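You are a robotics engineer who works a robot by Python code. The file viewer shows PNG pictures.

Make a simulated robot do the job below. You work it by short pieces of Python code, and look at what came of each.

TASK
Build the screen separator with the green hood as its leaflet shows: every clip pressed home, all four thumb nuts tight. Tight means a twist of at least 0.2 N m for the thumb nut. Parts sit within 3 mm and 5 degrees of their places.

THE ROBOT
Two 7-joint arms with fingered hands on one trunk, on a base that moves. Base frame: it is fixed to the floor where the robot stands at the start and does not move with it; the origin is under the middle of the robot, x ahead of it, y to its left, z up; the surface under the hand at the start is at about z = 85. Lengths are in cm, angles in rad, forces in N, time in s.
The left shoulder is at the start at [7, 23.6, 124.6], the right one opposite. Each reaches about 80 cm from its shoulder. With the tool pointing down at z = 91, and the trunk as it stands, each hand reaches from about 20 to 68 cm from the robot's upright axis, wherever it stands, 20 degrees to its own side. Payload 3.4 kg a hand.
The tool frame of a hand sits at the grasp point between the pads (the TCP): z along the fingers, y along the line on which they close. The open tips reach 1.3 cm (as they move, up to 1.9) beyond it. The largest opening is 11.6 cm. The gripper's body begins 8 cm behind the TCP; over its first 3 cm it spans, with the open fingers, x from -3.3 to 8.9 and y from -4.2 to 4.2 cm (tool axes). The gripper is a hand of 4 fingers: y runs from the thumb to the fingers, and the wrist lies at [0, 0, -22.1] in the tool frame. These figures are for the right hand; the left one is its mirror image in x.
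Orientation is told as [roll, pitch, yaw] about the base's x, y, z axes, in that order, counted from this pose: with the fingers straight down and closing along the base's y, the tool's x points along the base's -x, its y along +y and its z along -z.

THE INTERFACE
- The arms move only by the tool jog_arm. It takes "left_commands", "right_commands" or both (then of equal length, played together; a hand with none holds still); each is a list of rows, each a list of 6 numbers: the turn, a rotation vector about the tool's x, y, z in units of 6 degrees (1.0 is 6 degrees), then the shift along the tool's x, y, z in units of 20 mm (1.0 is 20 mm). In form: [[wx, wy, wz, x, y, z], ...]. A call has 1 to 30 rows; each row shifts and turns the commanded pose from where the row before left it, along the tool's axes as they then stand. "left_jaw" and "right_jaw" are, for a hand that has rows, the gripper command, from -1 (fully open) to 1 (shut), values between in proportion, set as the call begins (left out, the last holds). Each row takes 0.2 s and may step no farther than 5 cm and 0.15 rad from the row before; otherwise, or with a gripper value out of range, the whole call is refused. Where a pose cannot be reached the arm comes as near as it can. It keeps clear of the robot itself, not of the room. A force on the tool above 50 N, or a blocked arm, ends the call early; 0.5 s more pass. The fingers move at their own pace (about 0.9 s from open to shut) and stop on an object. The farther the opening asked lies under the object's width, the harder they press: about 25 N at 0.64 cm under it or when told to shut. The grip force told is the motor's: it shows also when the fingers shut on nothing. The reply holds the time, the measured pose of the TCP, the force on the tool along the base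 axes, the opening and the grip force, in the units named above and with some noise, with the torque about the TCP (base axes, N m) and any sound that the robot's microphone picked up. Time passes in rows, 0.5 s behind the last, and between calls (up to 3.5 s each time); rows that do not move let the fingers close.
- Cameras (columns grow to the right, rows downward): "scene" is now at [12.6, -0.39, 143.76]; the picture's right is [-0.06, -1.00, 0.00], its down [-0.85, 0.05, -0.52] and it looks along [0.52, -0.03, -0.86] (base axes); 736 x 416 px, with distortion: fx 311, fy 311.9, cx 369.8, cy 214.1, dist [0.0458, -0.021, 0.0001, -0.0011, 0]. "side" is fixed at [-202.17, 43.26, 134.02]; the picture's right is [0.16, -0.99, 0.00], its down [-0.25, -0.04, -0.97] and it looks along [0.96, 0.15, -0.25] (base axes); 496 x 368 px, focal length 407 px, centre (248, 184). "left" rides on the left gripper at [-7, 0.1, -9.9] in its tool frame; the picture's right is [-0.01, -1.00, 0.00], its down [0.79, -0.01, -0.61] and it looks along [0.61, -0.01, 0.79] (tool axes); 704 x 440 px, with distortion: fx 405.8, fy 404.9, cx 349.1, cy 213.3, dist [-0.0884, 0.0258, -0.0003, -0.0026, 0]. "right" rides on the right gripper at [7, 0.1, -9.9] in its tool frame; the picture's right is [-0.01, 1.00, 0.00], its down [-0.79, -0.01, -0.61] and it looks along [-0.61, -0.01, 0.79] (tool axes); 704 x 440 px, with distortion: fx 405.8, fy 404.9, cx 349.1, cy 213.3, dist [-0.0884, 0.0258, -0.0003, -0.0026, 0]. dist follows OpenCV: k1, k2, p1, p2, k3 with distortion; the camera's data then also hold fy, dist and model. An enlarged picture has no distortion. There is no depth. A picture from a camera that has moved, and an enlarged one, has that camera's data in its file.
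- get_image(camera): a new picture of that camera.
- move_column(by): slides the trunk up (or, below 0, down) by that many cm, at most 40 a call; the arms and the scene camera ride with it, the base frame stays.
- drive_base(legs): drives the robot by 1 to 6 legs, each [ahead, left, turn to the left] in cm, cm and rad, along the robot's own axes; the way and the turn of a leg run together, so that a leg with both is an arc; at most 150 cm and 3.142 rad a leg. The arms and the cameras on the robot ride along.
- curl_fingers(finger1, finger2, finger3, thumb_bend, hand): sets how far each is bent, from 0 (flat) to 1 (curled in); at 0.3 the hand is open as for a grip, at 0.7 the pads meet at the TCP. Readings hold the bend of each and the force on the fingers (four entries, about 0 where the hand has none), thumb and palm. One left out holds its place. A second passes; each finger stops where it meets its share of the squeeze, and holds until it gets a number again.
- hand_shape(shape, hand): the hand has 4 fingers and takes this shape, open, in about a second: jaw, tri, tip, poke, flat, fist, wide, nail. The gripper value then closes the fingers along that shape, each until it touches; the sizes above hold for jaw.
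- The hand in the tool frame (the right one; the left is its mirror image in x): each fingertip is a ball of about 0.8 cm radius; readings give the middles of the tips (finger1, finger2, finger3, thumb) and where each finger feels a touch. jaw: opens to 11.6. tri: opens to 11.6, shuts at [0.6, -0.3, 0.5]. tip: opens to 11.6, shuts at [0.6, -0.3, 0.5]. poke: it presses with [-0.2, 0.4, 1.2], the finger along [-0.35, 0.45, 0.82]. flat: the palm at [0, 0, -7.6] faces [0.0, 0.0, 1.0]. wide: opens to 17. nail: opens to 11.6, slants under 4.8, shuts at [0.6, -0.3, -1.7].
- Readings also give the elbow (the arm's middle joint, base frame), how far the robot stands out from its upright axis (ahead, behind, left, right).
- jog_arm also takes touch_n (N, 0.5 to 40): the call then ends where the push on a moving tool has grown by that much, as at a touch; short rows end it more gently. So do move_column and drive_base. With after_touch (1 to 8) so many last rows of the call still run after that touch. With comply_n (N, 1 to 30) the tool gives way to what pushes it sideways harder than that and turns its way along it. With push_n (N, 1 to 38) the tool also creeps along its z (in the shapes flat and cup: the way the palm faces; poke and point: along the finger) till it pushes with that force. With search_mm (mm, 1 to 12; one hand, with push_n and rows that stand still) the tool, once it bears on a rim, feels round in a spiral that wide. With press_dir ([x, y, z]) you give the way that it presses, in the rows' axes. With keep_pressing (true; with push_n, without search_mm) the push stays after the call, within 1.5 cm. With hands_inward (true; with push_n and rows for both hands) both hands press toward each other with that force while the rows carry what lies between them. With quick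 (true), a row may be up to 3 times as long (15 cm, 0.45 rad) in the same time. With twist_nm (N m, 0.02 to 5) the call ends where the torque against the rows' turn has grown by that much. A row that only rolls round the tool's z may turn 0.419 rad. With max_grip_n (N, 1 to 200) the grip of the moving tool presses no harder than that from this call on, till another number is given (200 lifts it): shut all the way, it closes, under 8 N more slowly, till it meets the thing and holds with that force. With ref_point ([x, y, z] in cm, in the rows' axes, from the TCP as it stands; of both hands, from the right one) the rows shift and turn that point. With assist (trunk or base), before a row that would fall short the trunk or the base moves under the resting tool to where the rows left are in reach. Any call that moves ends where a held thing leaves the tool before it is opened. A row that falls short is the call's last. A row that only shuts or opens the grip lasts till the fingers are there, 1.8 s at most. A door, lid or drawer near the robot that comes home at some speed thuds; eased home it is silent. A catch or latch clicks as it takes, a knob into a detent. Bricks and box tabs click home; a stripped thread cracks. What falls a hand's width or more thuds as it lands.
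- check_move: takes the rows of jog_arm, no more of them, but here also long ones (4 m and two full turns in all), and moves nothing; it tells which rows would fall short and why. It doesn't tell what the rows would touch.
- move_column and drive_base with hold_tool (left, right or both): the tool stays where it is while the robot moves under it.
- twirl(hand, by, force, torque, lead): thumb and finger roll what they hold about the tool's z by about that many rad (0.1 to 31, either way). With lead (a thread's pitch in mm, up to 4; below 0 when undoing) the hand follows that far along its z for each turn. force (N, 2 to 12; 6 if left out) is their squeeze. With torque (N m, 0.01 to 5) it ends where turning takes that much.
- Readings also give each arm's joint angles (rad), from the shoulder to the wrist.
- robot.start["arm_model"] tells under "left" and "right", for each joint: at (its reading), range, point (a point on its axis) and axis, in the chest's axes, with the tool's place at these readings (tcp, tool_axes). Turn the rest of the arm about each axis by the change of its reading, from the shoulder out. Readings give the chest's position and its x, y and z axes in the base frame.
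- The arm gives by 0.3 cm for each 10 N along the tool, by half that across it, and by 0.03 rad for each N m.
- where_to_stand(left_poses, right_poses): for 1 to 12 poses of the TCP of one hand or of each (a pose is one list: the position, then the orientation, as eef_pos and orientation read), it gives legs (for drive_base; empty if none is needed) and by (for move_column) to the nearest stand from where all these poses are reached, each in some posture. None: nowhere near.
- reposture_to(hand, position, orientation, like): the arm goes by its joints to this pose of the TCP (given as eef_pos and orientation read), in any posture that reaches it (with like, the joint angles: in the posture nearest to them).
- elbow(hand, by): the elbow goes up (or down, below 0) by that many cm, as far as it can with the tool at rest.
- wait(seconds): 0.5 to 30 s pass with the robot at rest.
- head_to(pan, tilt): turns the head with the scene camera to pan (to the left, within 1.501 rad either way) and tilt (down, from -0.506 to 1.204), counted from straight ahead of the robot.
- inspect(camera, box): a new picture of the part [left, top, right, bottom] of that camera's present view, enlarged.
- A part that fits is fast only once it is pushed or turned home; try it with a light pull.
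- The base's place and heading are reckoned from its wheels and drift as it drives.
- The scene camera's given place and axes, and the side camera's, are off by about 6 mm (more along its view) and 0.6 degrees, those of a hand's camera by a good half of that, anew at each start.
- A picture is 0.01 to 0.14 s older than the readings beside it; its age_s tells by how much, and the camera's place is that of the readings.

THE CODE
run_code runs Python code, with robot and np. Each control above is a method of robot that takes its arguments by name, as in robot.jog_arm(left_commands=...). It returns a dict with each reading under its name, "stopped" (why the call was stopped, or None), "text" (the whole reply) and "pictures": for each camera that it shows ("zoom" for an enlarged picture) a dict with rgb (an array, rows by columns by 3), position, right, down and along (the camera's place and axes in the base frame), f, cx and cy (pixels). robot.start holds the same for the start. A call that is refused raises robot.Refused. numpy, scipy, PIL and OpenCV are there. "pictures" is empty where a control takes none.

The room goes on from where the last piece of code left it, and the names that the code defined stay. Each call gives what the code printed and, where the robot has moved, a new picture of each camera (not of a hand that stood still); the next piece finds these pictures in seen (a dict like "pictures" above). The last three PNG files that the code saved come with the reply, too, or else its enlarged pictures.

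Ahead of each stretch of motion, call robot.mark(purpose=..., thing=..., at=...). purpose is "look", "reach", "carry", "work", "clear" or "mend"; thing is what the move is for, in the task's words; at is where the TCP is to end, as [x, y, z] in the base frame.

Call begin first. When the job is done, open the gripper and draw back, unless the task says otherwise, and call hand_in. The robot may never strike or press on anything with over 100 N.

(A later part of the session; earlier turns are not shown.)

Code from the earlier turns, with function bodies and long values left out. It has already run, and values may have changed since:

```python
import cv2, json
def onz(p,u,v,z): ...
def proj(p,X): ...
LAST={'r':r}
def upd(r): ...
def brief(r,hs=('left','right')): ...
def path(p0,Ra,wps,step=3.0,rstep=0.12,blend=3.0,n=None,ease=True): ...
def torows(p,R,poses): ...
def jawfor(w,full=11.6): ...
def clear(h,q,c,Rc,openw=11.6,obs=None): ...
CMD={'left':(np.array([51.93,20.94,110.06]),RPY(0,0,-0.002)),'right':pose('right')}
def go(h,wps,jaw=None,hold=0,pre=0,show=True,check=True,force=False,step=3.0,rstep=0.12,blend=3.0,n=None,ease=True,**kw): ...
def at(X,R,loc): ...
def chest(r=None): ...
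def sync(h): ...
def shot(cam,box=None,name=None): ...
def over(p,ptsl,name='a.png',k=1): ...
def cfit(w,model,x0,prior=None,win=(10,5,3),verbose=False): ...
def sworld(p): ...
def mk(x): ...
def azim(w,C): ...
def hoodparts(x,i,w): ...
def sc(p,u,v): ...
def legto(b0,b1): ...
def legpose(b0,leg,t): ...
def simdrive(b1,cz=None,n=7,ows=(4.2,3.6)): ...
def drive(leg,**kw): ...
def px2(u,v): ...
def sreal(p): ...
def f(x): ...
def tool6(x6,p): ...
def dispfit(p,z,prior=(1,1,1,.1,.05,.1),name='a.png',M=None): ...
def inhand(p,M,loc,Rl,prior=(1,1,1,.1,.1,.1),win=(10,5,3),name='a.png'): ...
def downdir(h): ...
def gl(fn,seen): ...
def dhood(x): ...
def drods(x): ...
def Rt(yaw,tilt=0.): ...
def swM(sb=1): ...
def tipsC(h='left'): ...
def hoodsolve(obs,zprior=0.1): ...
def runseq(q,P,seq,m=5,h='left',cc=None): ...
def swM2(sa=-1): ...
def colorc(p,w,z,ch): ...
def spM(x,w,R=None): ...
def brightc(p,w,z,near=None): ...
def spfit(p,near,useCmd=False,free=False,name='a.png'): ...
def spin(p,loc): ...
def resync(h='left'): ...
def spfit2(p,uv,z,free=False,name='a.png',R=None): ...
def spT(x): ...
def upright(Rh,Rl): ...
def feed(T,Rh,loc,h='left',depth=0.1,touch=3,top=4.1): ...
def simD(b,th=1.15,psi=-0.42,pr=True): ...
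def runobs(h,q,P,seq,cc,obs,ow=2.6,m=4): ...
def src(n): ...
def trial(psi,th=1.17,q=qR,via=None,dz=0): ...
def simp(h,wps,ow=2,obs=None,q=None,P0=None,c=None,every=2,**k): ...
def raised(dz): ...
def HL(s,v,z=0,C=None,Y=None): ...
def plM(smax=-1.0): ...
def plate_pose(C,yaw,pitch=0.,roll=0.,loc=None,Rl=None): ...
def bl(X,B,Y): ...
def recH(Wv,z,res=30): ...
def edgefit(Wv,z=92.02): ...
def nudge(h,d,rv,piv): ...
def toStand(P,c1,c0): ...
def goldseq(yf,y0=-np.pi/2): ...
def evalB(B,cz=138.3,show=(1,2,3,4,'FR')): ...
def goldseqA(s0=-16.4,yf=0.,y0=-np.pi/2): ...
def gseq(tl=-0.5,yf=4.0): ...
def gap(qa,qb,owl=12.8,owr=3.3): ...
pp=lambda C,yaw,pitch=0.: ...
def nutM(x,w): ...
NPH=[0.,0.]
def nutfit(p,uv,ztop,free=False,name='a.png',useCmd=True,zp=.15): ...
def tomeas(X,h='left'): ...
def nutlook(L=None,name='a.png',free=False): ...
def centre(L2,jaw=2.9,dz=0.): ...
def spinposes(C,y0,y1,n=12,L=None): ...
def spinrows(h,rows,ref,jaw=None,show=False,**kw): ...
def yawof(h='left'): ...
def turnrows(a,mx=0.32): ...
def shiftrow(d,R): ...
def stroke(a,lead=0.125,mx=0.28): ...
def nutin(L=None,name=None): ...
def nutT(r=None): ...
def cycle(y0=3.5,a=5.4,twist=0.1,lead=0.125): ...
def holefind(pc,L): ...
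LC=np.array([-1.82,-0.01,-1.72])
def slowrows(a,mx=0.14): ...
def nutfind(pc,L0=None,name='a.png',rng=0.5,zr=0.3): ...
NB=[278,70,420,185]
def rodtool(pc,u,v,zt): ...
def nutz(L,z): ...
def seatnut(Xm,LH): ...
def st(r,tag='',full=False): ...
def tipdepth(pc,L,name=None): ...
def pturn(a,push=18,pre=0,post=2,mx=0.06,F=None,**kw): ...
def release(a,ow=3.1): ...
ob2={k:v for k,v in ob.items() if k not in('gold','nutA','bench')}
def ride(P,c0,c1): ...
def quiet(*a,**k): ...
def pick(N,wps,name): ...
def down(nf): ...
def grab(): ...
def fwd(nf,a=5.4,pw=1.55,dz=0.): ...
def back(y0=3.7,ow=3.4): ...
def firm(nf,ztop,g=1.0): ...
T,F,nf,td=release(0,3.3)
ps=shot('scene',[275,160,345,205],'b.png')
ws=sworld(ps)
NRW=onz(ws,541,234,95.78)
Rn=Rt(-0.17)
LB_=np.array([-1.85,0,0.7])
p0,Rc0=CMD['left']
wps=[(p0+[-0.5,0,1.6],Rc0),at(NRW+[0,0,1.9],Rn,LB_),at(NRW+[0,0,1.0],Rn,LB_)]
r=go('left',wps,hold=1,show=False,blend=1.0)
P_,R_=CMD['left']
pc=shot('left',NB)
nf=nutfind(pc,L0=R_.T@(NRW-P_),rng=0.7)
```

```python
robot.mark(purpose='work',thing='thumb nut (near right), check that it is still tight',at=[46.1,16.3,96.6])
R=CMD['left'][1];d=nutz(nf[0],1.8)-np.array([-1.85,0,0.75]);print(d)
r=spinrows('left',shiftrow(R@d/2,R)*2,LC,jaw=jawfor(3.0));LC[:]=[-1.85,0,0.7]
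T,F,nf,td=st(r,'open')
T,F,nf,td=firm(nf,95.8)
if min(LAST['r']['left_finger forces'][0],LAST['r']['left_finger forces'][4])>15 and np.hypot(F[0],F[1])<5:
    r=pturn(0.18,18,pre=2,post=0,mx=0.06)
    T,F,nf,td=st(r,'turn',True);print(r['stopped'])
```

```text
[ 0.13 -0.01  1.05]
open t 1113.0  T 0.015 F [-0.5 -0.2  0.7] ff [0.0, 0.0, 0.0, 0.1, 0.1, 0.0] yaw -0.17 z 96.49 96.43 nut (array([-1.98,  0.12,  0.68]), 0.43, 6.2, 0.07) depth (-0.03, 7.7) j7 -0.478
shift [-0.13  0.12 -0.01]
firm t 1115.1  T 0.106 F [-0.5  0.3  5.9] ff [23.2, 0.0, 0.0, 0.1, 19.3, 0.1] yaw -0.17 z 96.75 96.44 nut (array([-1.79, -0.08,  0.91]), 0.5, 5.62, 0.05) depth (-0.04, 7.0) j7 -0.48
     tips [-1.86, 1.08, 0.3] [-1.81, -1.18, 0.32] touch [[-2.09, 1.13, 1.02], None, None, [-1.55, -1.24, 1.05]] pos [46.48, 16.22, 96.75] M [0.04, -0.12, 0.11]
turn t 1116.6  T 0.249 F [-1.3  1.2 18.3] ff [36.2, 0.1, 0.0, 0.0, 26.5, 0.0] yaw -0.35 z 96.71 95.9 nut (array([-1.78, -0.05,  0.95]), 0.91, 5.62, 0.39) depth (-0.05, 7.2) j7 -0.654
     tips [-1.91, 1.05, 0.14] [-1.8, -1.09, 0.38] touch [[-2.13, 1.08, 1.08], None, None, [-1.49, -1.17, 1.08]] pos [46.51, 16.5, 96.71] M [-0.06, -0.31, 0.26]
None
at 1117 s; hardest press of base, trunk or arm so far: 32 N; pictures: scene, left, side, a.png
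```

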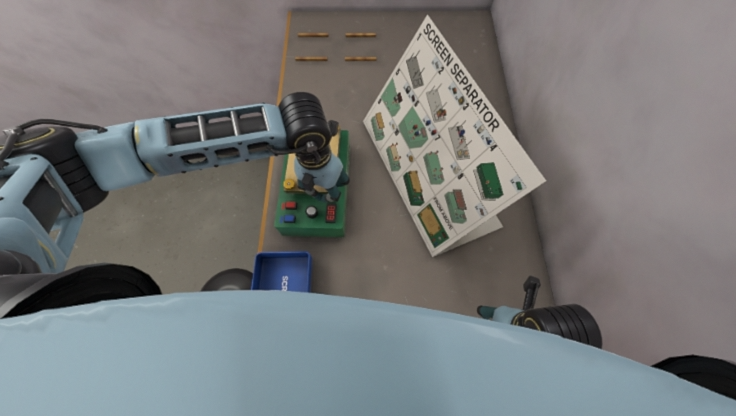

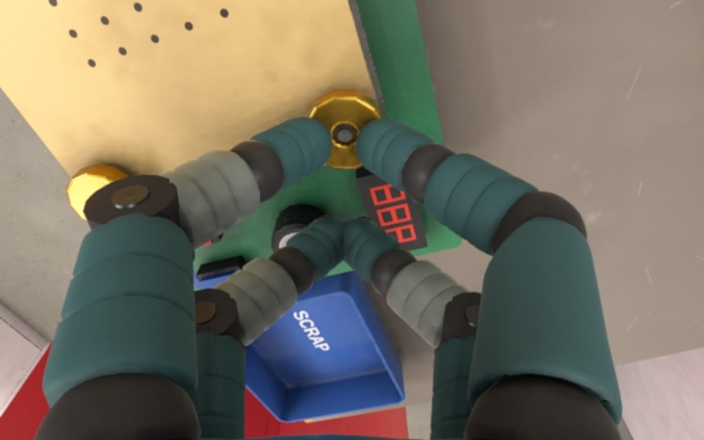

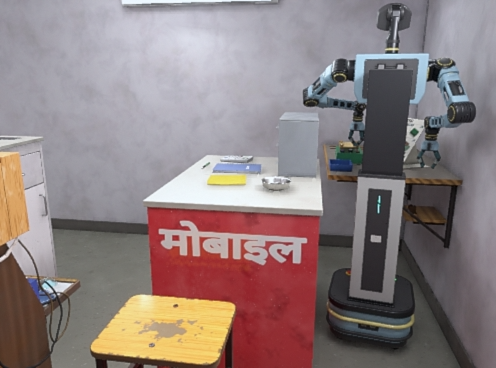

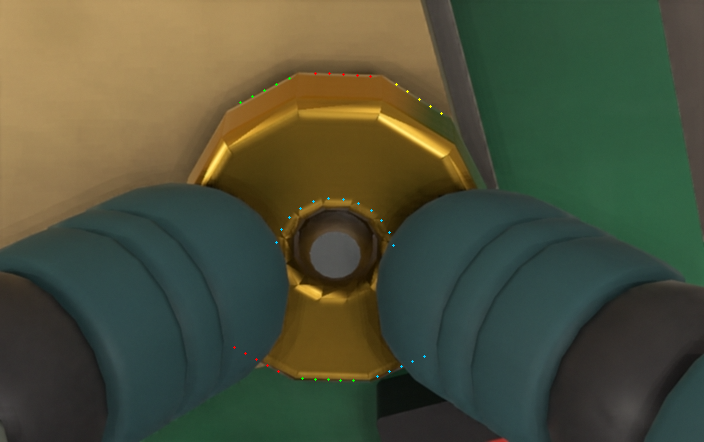

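```python
robot.mark(purpose='work',thing='thumb nut (near right), tighten again',at=[46.7,17.1,96.6])
LC[:]=nutz(nf[0],0.85)
for a in (0.3,0.2):
    r=pturn(a,18,pre=0,post=0,mx=0.07,F=F*0.5)
    T,F,nf,td=st(r,'turn',True);print(r['stopped'])
    if T>0.38 or np.hypot(F[0],F[1])>6.5: break
```

```text
turn t 1118.4  T 0.372 F [-1.9  2.8 18.5] ff [40.0, 0.1, 0.1, 0.0, 27.3, 0.0] yaw -0.65 z 96.6 95.9 nut (array([-1.83, -0.05,  0.92]), 0.59, 5.68, 0.17) depth (-0.03, 6.9) j7 -0.958
     tips [-1.91, 1.05, 0.14] [-2.01, -1.21, 0.29] touch [[-2.08, 1.26, 1.15], None, None, [-1.74, -1.17, 1.07]] pos [46.83, 16.95, 96.6] M [-0.11, -0.31, 0.39]
None
turn t 1119.7  T 0.416 F [-2.2  2.9 17.9] ff [38.8, 0.0, 0.0, 0.0, 29.3, 0.0] yaw -0.85 z 96.58 95.9 nut (array([-1.85, -0.06,  0.93]), 0.94, 5.13, 0.55) depth (-0.04, 6.7) j7 -1.152
     tips [-1.91, 1.05, 0.14] [-1.95, -1.17, 0.27] touch [[-2.03, 1.21, 1.1], None, None, [-1.78, -1.21, 1.18]] pos [47.16, 17.28, 96.58] M [-0.22, -0.17, 0.42]
None
at 1120 s; hardest press of base, trunk or arm so far: 32 N; pictures: scene, left, side, a.png
```

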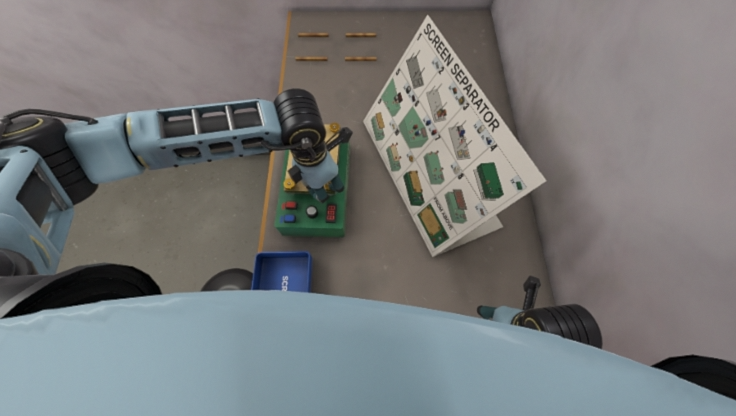

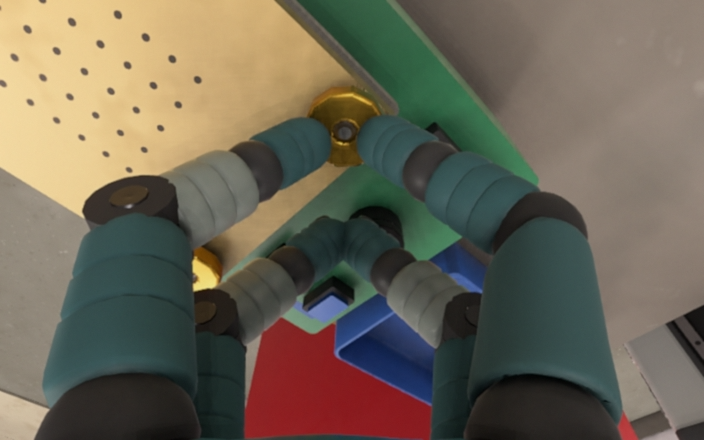

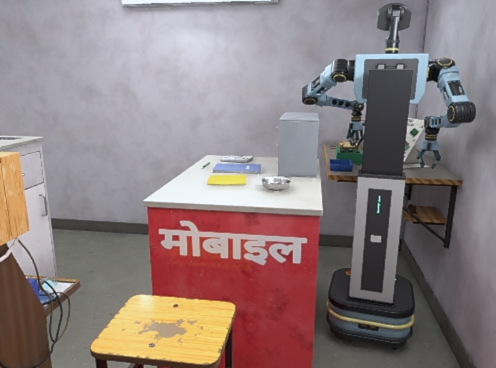

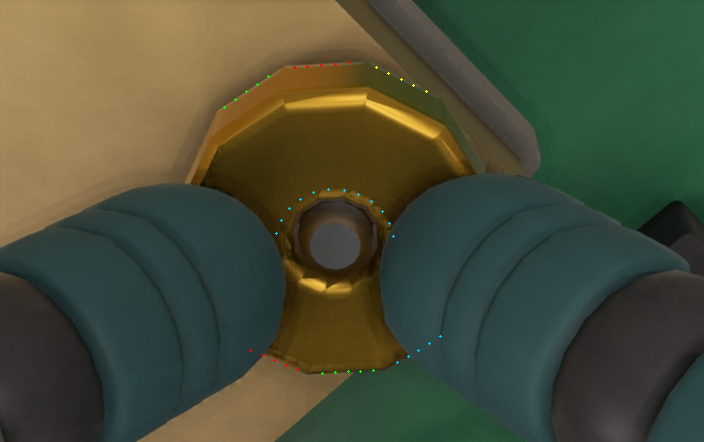

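```python
ZOFF=0.3
T,F,nf,td=release(0,3.0)
def visit(X,yaw,name):
    Rn=Rt(yaw);p0,Rc0=CMD['left']
    wps=[(p0+[0,0,1.5],Rc0),at(X+[0,0,1.9],Rn,LB_),at(X+[0,0,0.9],Rn,LB_)]
    robot.mark(purpose='reach',thing=name,at=[float(v) for v in at(X,Rn,LB_)[0]])
    r=go('left',wps,hold=1,show=False,blend=0.8,step=2.2);assert not r['stopped']
    P_,R_=CMD['left'];pc=shot('left',NB);nf=nutfind(pc,L0=R_.T@(X-P_),rng=0.7);print(r['time'],nf,tipdepth(pc,nf[0]),r['left_eef_pos']);return nf
NL2=onz(ws,169,223,95.78)+[-0.08,0,0];print(NL2)
nf=visit(NL2,-0.2,'thumb nut (near left), check that it is still tight')
```

```text
open t 1120.8  T 0.002 F [0.2 0.4 0.5] ff [0.0, 0.1, 0.1, 0.0, 0.0, 0.1] yaw -0.85 z 96.88 96.86 nut (array([-1.83, -0.02,  1.21]), 0.59, 6.18, 0.04) depth (-0.05, 7.0) j7 -1.166
[48.19 24.48 95.78]
1123.1 (array([-1.95, -0.02,  1.66]), 0.4, 6.22, 0.23) (-0.04, 7.6) [46.78, 25.09, 97.47]
at 1123 s; hardest press of base, trunk or arm so far: 32 N; pictures: scene, left, side, a.png
```

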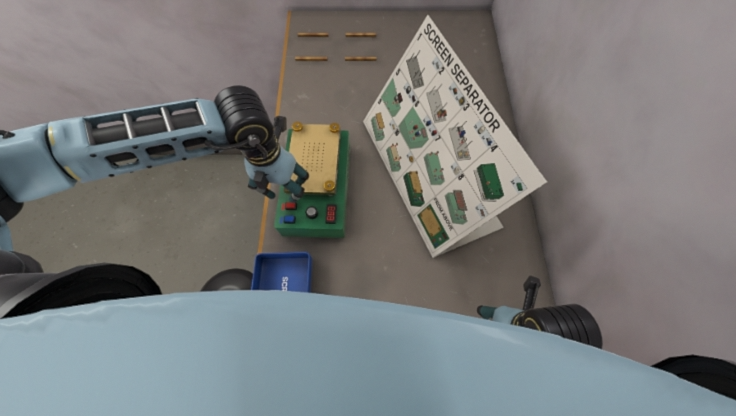

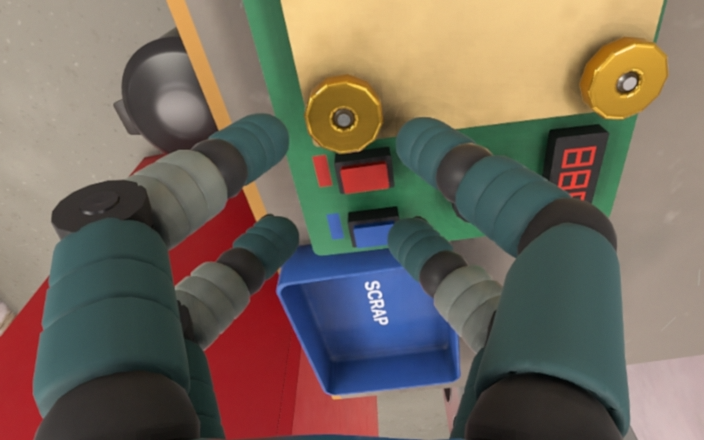

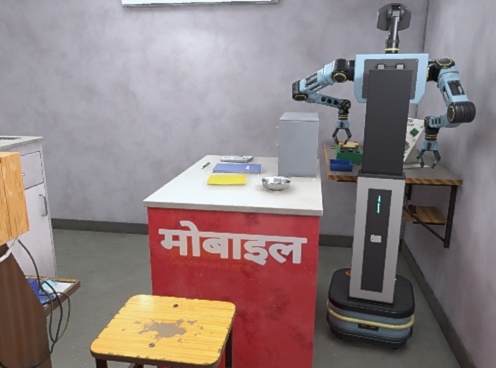

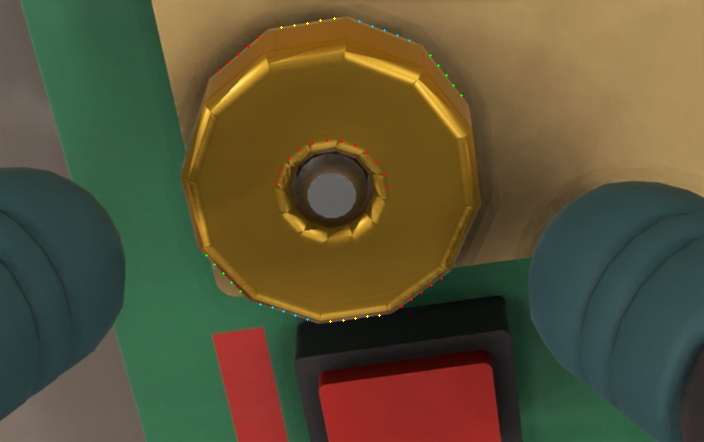

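```python
S0=shot('scene',[310,168,350,200],'b.png')
def retight(nf,ztop,name,steps=(0.2,0.3,0.25,0.25),goal=0.375):
    R=CMD['left'][1];zt=0.5*(LAST['r']['left_eef_pos'][2]-ztop+nf[0][2]);d=nutz(nf[0],zt)-np.array([-1.85,0,0.75]);print(d)
    robot.mark(purpose='work',thing=name,at=[float(v) for v in CMD['left'][0]+R@d])
    r=spinrows('left',shiftrow(R@d/2,R)*2,LC,jaw=jawfor(3.0));LC[:]=[-1.85,0,0.7]
    T,F,nf,td=st(r,'open')
    T,F,nf,td=firm(nf,ztop,0.8)
    ff=LAST['r']['left_finger forces']
    if not(min(ff[0],ff[4])>15 and np.hypot(F[0],F[1])<5 and abs(LC[0]+1.87)<0.17): print('hold not good');return T,F,nf,td
    for k,a in enumerate(steps):
        r=pturn(a,18,pre=2 if k==0 else 0,post=0,mx=0.07,F=F*0.5)
        T,F,nf,td=st(r,'turn')
        if T>goal or np.hypot(F[0],F[1])>6.5 or abs(nutz(nf[0],0.85)[0]+1.87)>0.22: break
    return T,F,nf,td
T,F,nf,td=retight(nf,95.8,'thumb nut (near left), tighten again')
```

```text
[-0.09 -0.02  0.91]
open t 1124.0  T 0.008 F [ 0.3 -0.5 -1. ] ff [0.0, 0.1, 0.0, 0.0, 0.1, 0.0] yaw -0.2 z 96.36 96.47 nut (array([-1.78, -0.05,  0.69]), 0.38, 6.27, 0.23) depth (-0.04, 7.5) j7 -0.667
shift [ 0.03 -0.04 -0.05]
firm t 1126.3  T 0.006 F [0.7 2.3 4.5] ff [22.7, 0.0, 0.0, 0.0, 16.5, 0.1] yaw -0.2 z 96.63 96.51 nut (array([-1.89, -0.02,  0.89]), 0.45, 5.55, 0.24) depth (-0.04, 7.5) j7 -0.658
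     tips [-1.9, 1.2, 0.27] [-1.78, -1.11, 0.27] touch [[-2.11, 1.24, 1.12], None, None, [-1.81, -1.2, 1.11]] pos [46.71, 24.98, 96.63] M [0.03, -0.07, 0.05]
turn t 1128.0  T 0.307 F [-2.1  5.  20. ] ff [39.5, 0.0, 0.0, 0.0, 25.3, 0.0] yaw -0.4 z 96.66 95.86 nut (array([-1.96, -0.01,  0.89]), 0.38, 5.53, 0.11) depth (-0.04, 7.1) j7 -0.843
turn t 1129.9  T 0.397 F [-2.1  4.7 19.4] ff [37.8, 0.0, 0.1, 0.1, 27.4, 0.1] yaw -0.7 z 96.61 95.86 nut (array([-2.  , -0.02,  0.89]), 0.37, 5.56, 0.41) depth (-0.05, 7.1) j7 -1.159
at 1130 s; hardest press of base, trunk or arm so far: 32 N; pictures: scene, left, side, b.png, a.png
```

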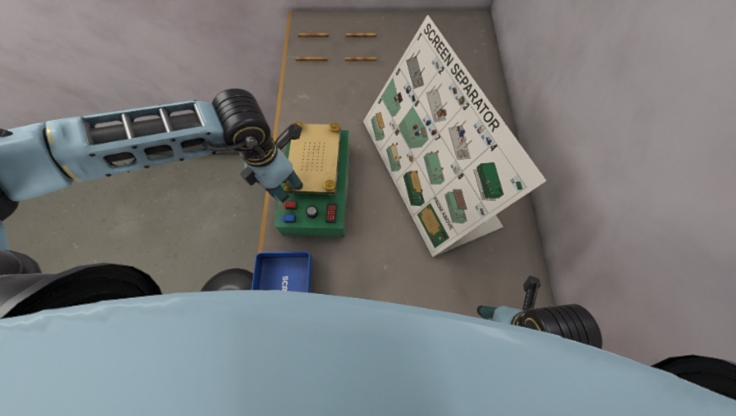

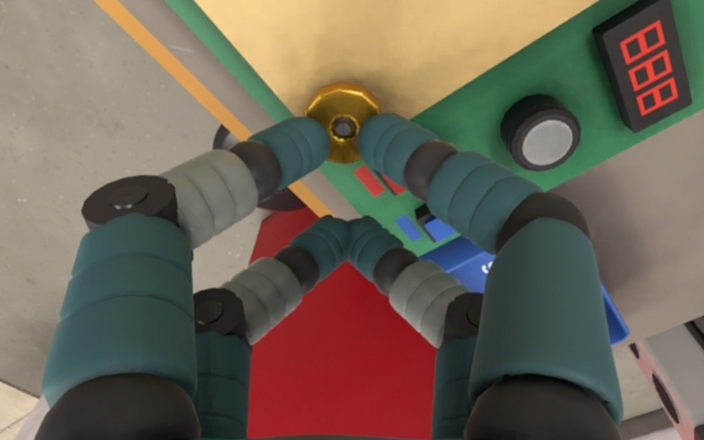

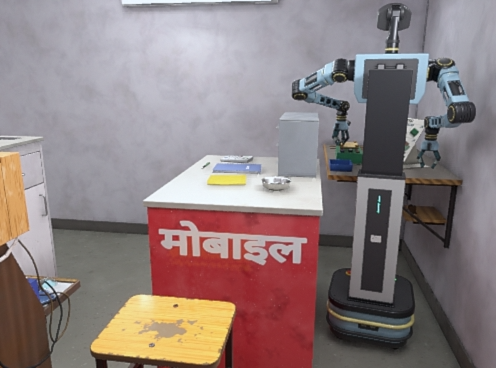

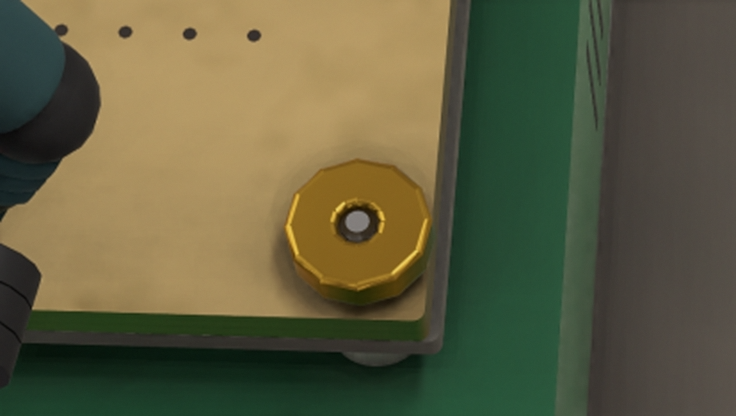

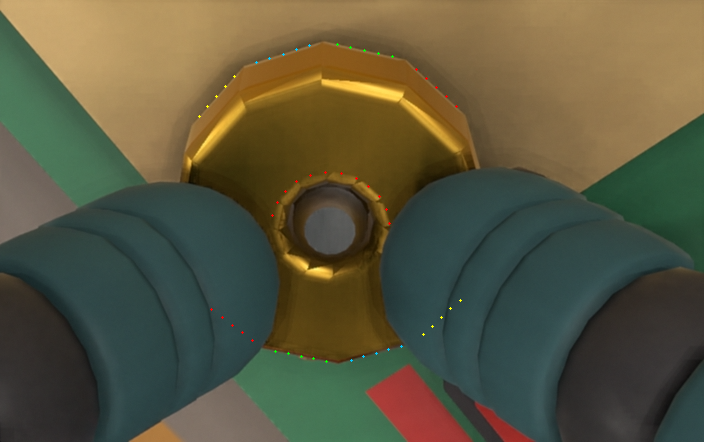

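```python
robot.mark(purpose='clear',thing='thumb nut (near left)',at=[46.9,25.7,97.0])
ZOFF=0.3
T,F,nf,td=release(0,3.0)
def sphase(ps,X,name=None):
    w=sworld(ps);X0=np.array(X,float);NPH[1]=np.radians(azim(w,X0))
    im=cv2.GaussianBlur(np.asarray(ps['rgb']).astype(np.float32),(0,0),1.2);gx=cv2.Sobel(im,cv2.CV_32F,1,0);gy=cv2.Sobel(im,cv2.CV_32F,0,1);H,W=im.shape[:2];best=[]
    for ph in np.arange(0,np.pi/6,np.pi/96):
        NPH[0]=ph;Ls=nutM(np.r_[X0,0,0,ph],w);uv=[];nn=[]
        for L in Ls:
            u=proj(w,L);t=np.gradient(u,axis=0);t/=np.linalg.norm(t,axis=1)[:,None];uv.append(u);nn.append(np.c_[-t[:,1],t[:,0]])
        uv=np.vstack(uv);nn=np.vstack(nn);s=np.arange(-24,25,1)
        U=np.clip(np.round(uv[:,0])[None,None]+s[None,:,None],0,W-1).astype(int);V=np.clip(np.round(uv[:,1])[None,None]+s[:,None,None],0,H-1).astype(int)
        g=np.linalg.norm(gx[V,U]*nn[:,0,None]+gy[V,U]*nn[:,1,None],axis=-1);sc=np.sqrt(np.minimum(g,80)).mean(-1)
        i,j=np.unravel_index(sc.argmax(),sc.shape);c=proj(w,X0)[0];best.append((sc[i,j],ph,onz(w,c[0]+s[j],c[1]+s[i],X0[2])))
    sc,ph,C=max(best,key=lambda b:b[0]);NPH[0]=ph
    x,e,n=cfit(w,lambda x:nutM(x,w),[*C,0,0,ph],prior=np.array([1,1,.5,.002,.002,1]),win=(3,2))
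    if name: over(ps,[proj(w,L) for L in nutM(x,w)],name)
    return np.round(x[:3],2),e,round(float(ph),2),round(float(x[5]),2)
print('NR at 1123',sphase(S0,[47.93,15.71,95.78]))
S1=shot('scene',[310,168,350,200]);print('NR now',sphase(S1,[47.93,15.71,95.78],'a.png'))
S2=shot('scene',[282,116,312,140]);print('FL',sphase(S2,[63.65,23.92,95.72],'b.png'))
S3=shot('scene',[320,116,350,140]);print('FR',sphase(S3,[63.38,15.12,95.72],'c.png'))
```

```text
open t 1131.0  T -0.021 F [-0.4  0.4  0.9] ff [0.0, 0.0, 0.1, 0.1, 0.0, 0.1] yaw -0.7 z 96.92 96.86 nut (array([-1.8 , -0.04,  1.18]), 0.2, 6.24, 0.44) depth (-0.05, 8.5) j7 -1.18
NR at 1123 (array([47.88, 15.67, 95.97]), 0.57, 0.07, 0.05)
NR now (array([47.75, 15.64, 96.22]), 0.29, 0.07, 0.05)
FL (array([63.21, 23.74, 96.43]), 0.4, 0.2, 0.09)
FR (array([62.97, 15.05, 96.33]), 0.28, 0.16, 0.17)
at 1131 s; hardest press of base, trunk or arm so far: 32 N; pictures: scene, left, side, a.png, b.png, c.png
```

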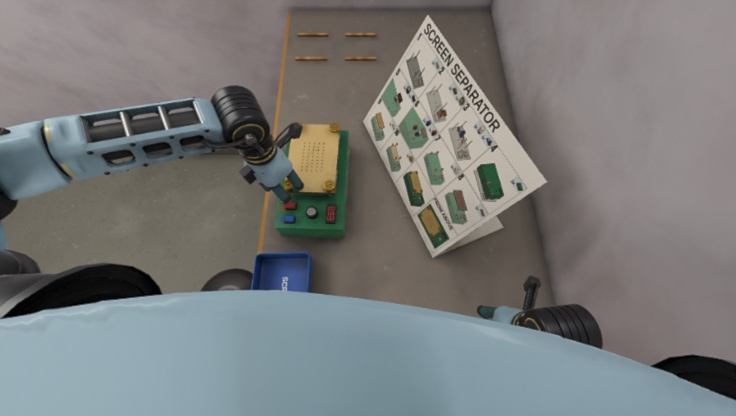

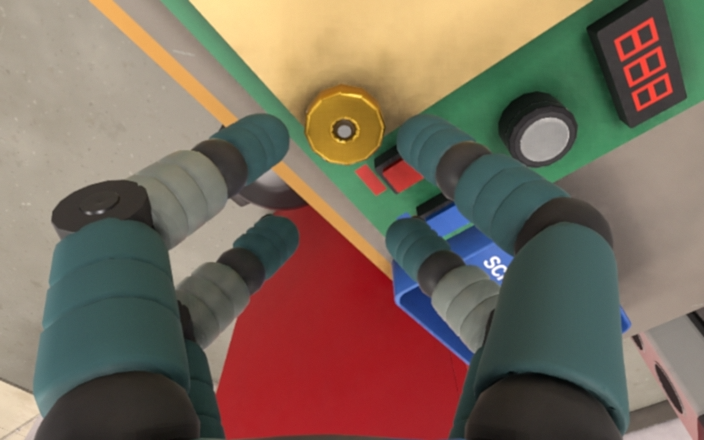

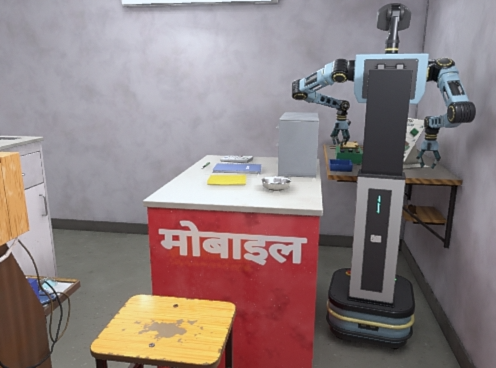

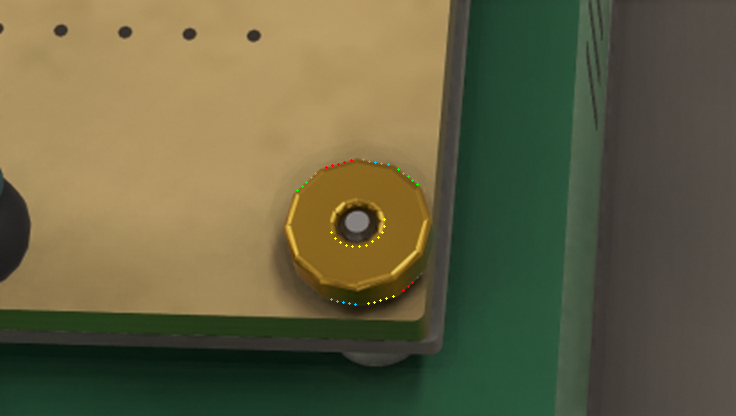

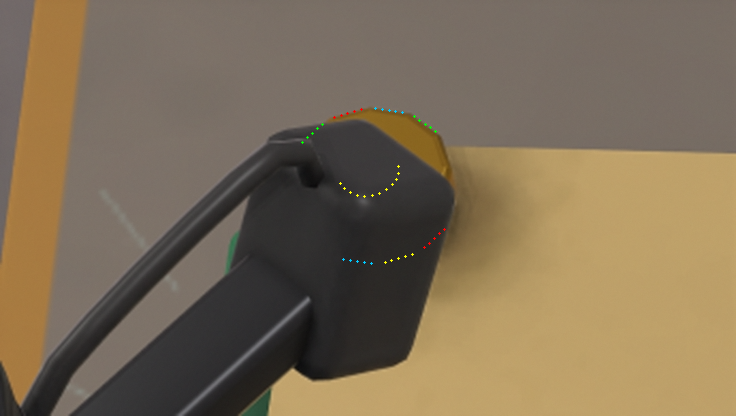

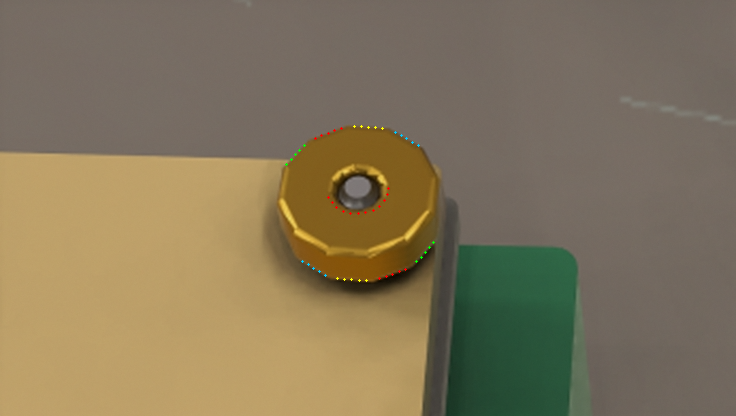

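```python
nf=visit(np.array([63.65,23.95,95.72]),-0.3,'thumb nut (far left), check that it is still tight')
assert nf[2]>5
T,F,nf,td=retight(nf,95.7,'thumb nut (far left), tighten again',steps=(0.18,0.22,0.2,0.2))
```

```text
1133.5 (array([-1.76, -0.01,  1.7 ]), 0.47, 6.18, 0.06) (-0.06, 8.0) [62.35, 24.43, 97.33]
[ 0.07 -0.01  0.91]
open t 1134.4  T 0.002 F [-0.3 -0.6 -0.4] ff [0.0, 0.1, 0.0, 0.1, 0.0, 0.0] yaw -0.3 z 96.32 96.41 nut (array([-1.77,  0.  ,  0.74]), 0.38, 6.24, 0.06) depth (-0.07, 8.1) j7 -1.176
shift [ 0.04 -0.   -0.01]
firm t 1136.5  T 0.046 F [2.  0.7 6.8] ff [23.6, 0.0, 0.0, 0.0, 26.3, 0.0] yaw -0.3 z 96.53 96.42 nut (array([-1.78, -0.05,  0.88]), 0.44, 5.51, 0.57) depth (-0.06, 7.4) j7 -1.173
     tips [-1.89, 1.06, 0.18] [-1.84, -1.24, 0.26] touch [[-1.92, 1.25, 1.06], None, None, [-1.76, -1.24, 1.08]] pos [62.4, 24.53, 96.53] M [0.05, -0.13, 0.07]
turn t 1138.3  T 0.281 F [ 0.2  3.  18.7] ff [34.9, 0.0, 0.0, 0.0, 29.2, 0.0] yaw -0.48 z 96.59 95.78 nut (array([-1.82, -0.04,  0.89]), 0.43, 5.59, 0.45) depth (-0.06, 7.5) j7 -1.349
turn t 1139.8  T 0.318 F [-1.8  1.7 15.5] ff [33.1, 0.0, 0.0, 0.0, 30.2, 0.1] yaw -0.7 z 96.73 95.8 nut (array([-1.83, -0.04,  0.94]), 0.92, 5.65, 0.08) depth (-0.07, 9.1) j7 -1.573
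turn t 1141.2  T 0.393 F [-1.   3.8 17.9] ff [35.9, 0.1, 0.1, 0.0, 30.5, 0.0] yaw -0.9 z 96.64 95.75 nut (array([-1.88, -0.03,  0.94]), 0.93, 5.54, 0.23) depth (-0.09, 9.4) j7 -1.782
at 1141 s; hardest press of base, trunk or arm so far: 32 N; pictures: scene, left, side, a.png
```

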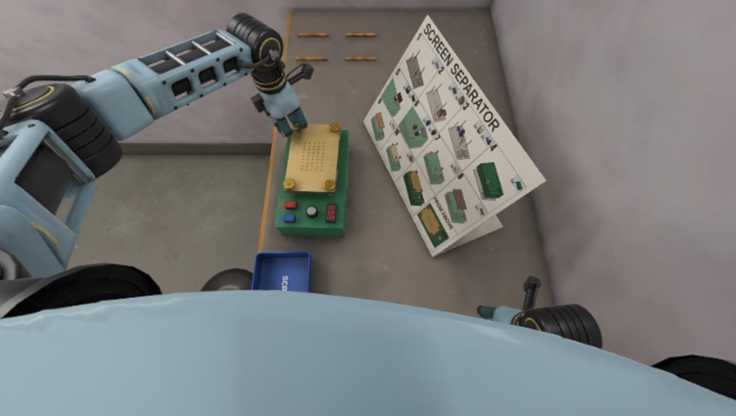

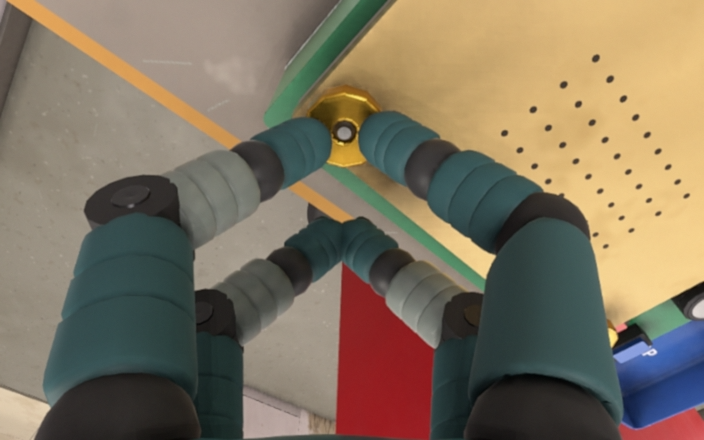

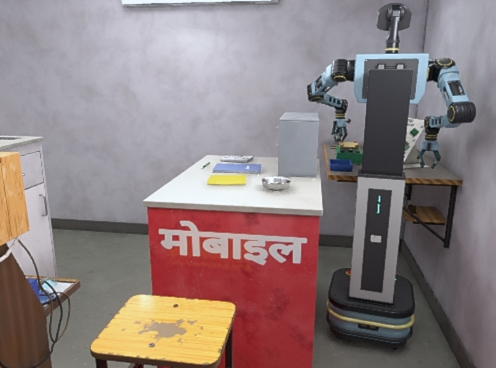

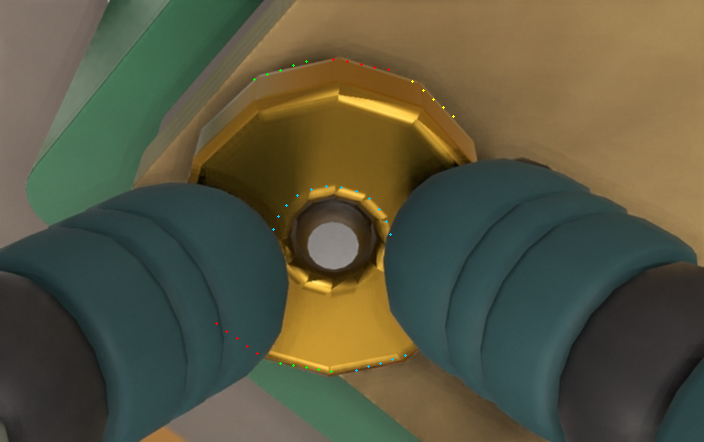

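```python
robot.mark(purpose='clear',thing='screen separator, finished',at=[42,33,107])
ZOFF=0.3
T,F,nf,td=release(0,3.6)
p0,Rc0=CMD['left']
wps=[(p0+[-0.5,0.3,5],Rc0),([42,33,107],Rt(-0.4))]
q,P=simp('left',wps,ow=11.6,obs=ob2,every=2)
print(clear('right',np.array(LAST['r']['right_joint angles']),*chest(),11.6,ob2))
rows=torows(p0,Rc0,path(p0,Rc0,wps,step=3.0,rstep=0.12,blend=2.5))
print(robot.check_move(left_commands=rows)['text'][:100])
```

```text
open t 1142.2  T 0.048 F [-1.3  0.1 -0.5] ff [0.0, 0.1, 0.0, 0.1, 0.1, 0.0] yaw -0.9 z 97.02 96.86 nut (array([-1.83, -0.11,  1.27]), 0.51, 6.17, 0.15) depth (-0.09, 10.5) j7 -1.801
0 [62.4 25.5 98.4] [ 1.05  0.7  -1.31  1.25 -1.92  1.37 -1.79] el [ 38.  42. 128.] [23.2 11.7 37.1] lim 0.64 
2 [ 60.   26.4 102.3] [ 1.06  0.84 -1.28  1.47 -1.89  1.44 -1.66] el [ 36.  45. 129.] [23.4 13.  37.7] lim 0.56 
4 [ 55.   28.3 103.7] [ 1.01  1.02 -1.26  1.75 -1.88  1.45 -1.44] el [ 33.  49. 130.] [23.3 14.7 37.9] lim 0.55 
6 [ 49.9  30.1 105. ] [ 0.96  1.21 -1.24  2.   -1.86  1.43 -1.24] el [ 30.  52. 132.] [22.2 16.1 37.8] lim 0.52 
8 [ 44.8  32.  106.3] [ 0.92  1.41 -1.23  2.22 -1.84  1.39 -1.07] el [ 26.  55. 135.] [20.  17.2 37.4] lim 0.3 
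10 [ 42.  33. 107.] [ 0.9   1.52 -1.24  2.33 -1.83  1.35 -0.99] el [ 23.  56. 137.] [18.6 17.6 37. ] lim 0.18 
{'wall': (6.1, 'elbow'), 'leaf': (11.7, 'cam'), 'hood': (28.9, 'j2'), 'rods': (36.6, 'j2'), 'tray': (29.4, 'j2'), 'box': (54.0, 'j2'), 'counter': (49.6, 'j2'), 'knob': (35.3, 'j2'), 'table': (4.4, 'tip')}
every row is in reach
left fingertips at the last pose, as now bent (base frame): [[45.3, 34.8, 106.
at 1142 s; hardest press of base, trunk or arm so far: 32 N; pictures: scene, left, side, a.png
```

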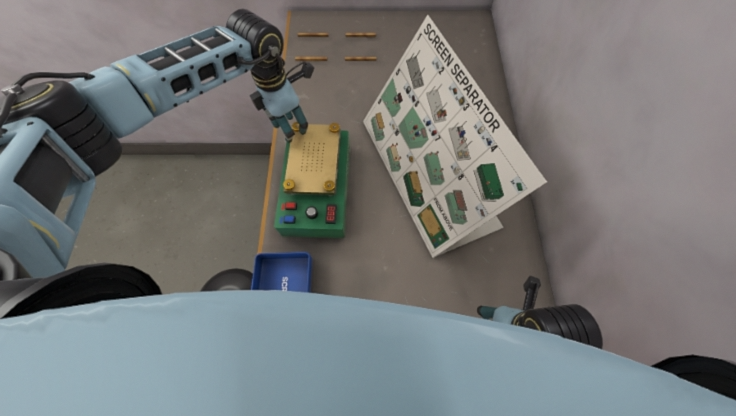

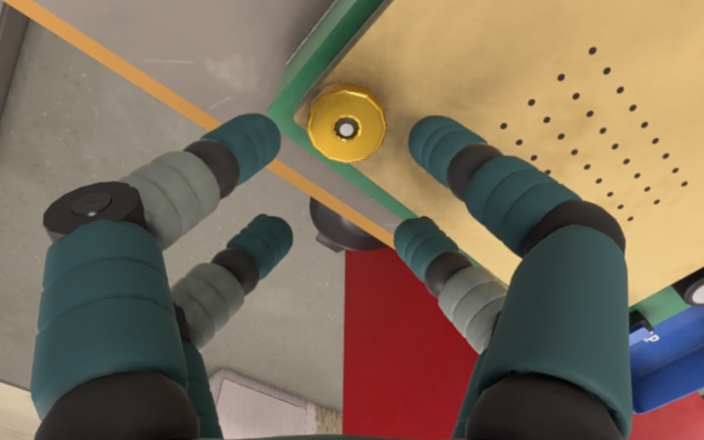

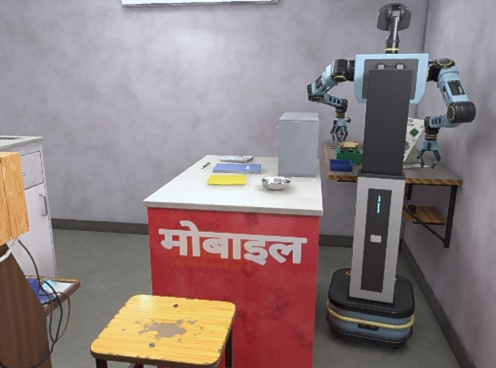

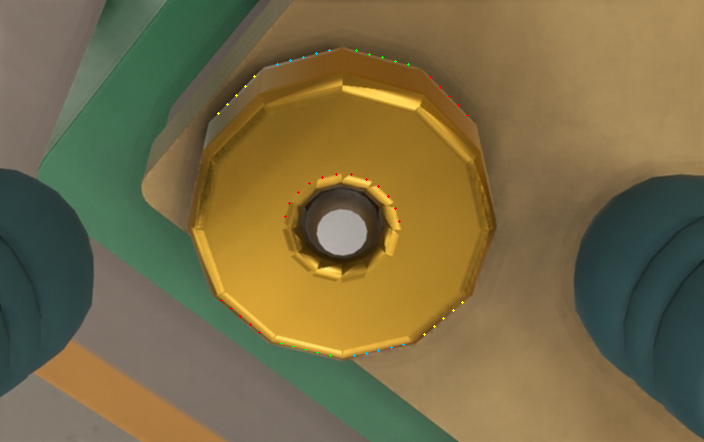

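```python
r=upd(robot.jog_arm(left_commands=rows,right_commands=[[0.]*6]*len(rows),left_jaw=-1.0,right_jaw=-1.0));sync('left');brief(r)
SF=shot('scene',[255,112,375,250],'c.png')
print('NR',sphase(shot('scene',[310,168,350,200]),[47.93,15.71,95.78]))
print('NL',sphase(shot('scene',[270,168,310,200]),[48.27,24.5,95.78]))
print('FL',sphase(shot('scene',[282,116,312,140]),[63.65,23.92,95.72]))
print('FR',sphase(shot('scene',[320,116,350,140]),[63.38,15.12,95.72]))
pn=shot('scene',[270,188,355,242],'b.png')
pl=shot('scene',[355,10,555,265],'a.png')
```

```text
t 1145.6 stopped: None | base [5.43, 7.76, -0.163] chest z 138.15
  left pos [42.6, 33.14, 106.81] ori [0.0, -0.001, -0.409] F [0.0, 0.2, -0.3] M [0.0, 0.02, -0.01] open 11.57 grip 0.1
    q [0.883, 1.532, -1.22, 2.342, -1.829, 1.347, -0.984] elbow [24.03, 56.42, 136.38] ff [0.1, 0.0, 0.0, 0.0, 0.0, 0.1]
  right pos [18.86, -17.8, 90.84] ori [0.006, 0.049, 2.773] F [0.0, -0.2, -0.2] M [-0.01, -0.01, -0.01] open 11.58 grip 0.0
    q [-0.93, 0.269, -0.106, 2.377, 0.047, -1.379, 2.049] elbow [-11.83, -20.09, 119.91] ff [0.0, 0.0, 0.1, 0.0, 0.0, 0.1]
  >> left joints allow a turn about the tool's z of: [1.92, -3.84]
  >> right joints allow a turn about the tool's z of: [1.047, -6.109]
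  >> hardest press of base, trunk or arm so far: 32 N
  >> stops so far: 4
NR (array([47.96, 15.68, 95.83]), 0.42, 0.07, 0.05)
NL (array([48.16, 24.39, 96.07]), 0.36, 0.33, 0.43)
FL (array([63.25, 23.75, 96.38]), 0.32, 0.16, 0.17)
FR (array([62.98, 15.05, 96.31]), 0.35, 0.16, 0.18)
at 1146 s; hardest press of base, trunk or arm so far: 32 N; pictures: scene, right, left, side, c.png, b.png, a.png
```

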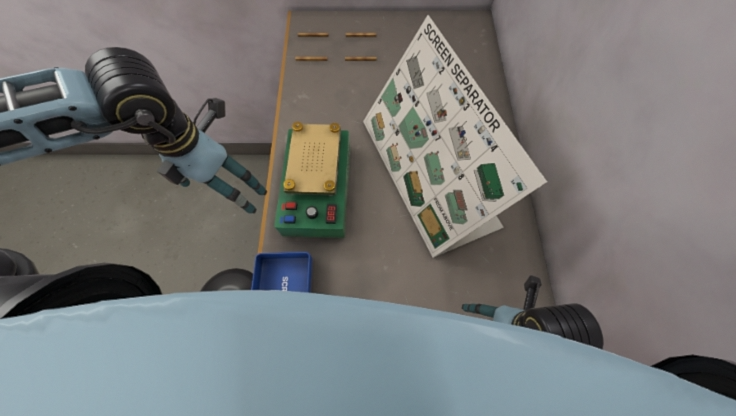

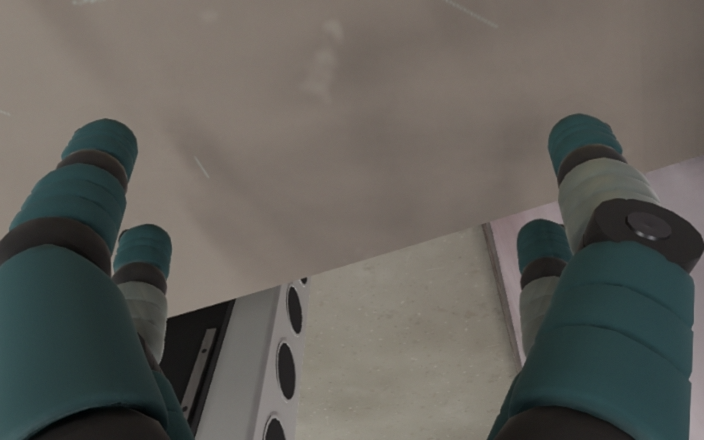

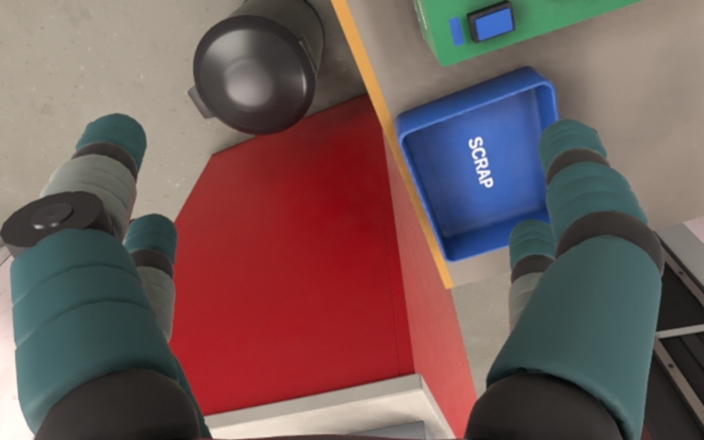

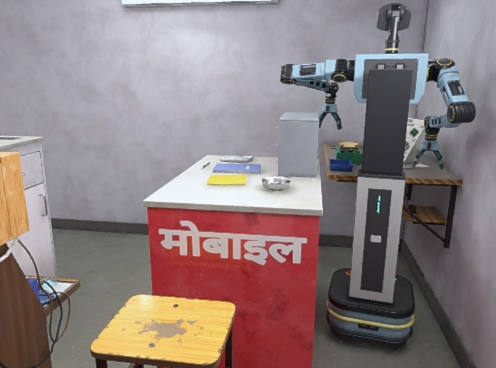

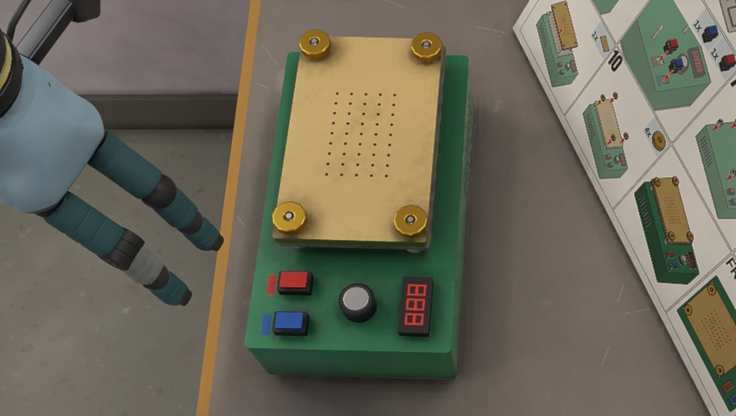

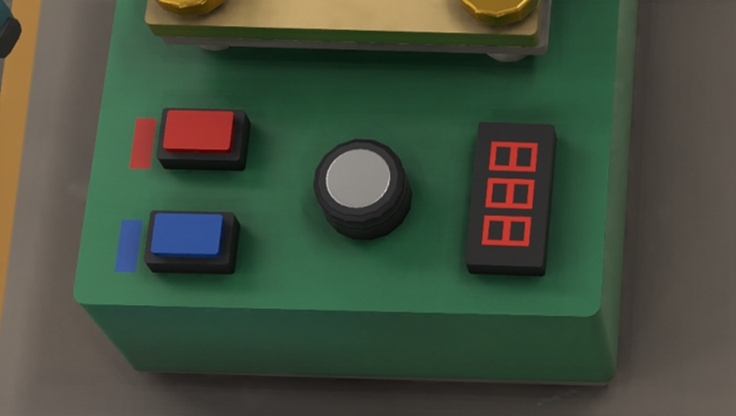

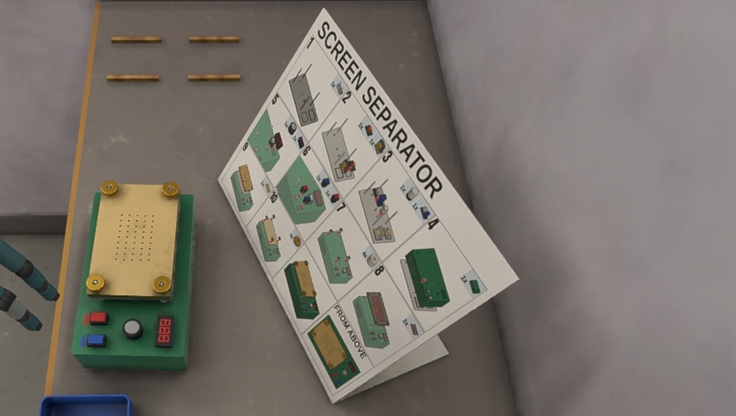

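```python
p_=shot('scene',[405,195,465,260],'a.png')
p_=shot('scene',[370,135,440,212],'b.png')
p_=shot('side',[320,125,400,180],'c.png')
```

```text
at 1146 s; hardest press of base, trunk or arm so far: 32 N; pictures: a.png, b.png, c.png
```

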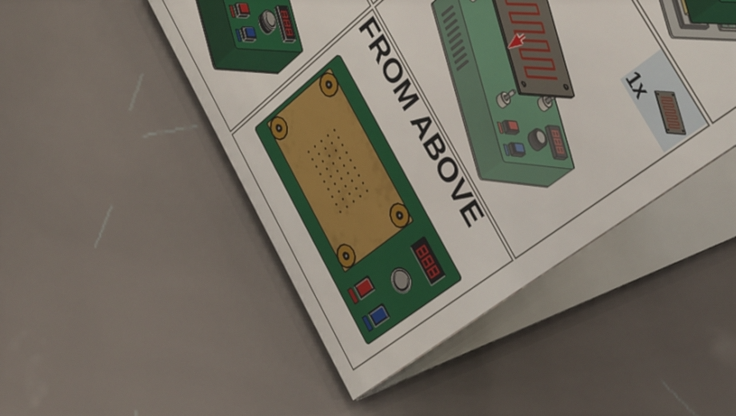

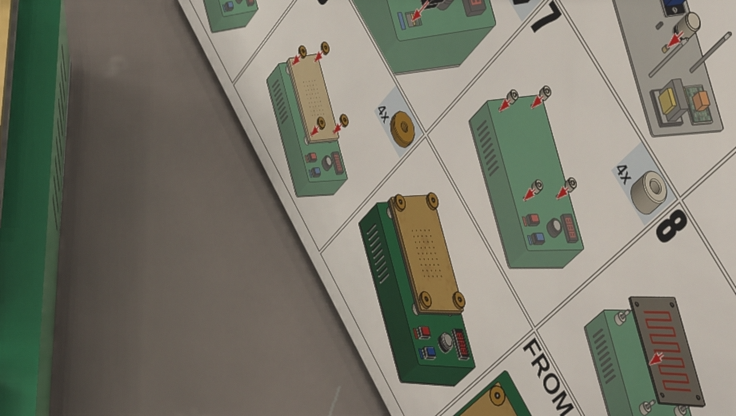

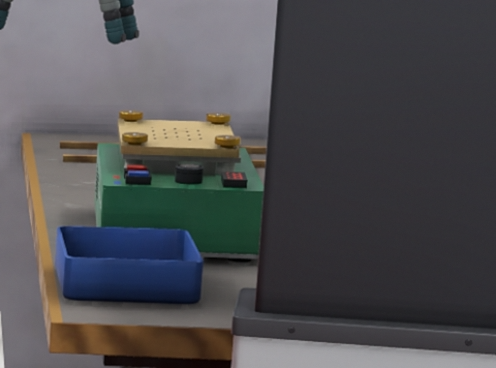

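Request:
hand_in()

```text
Handed in.
```

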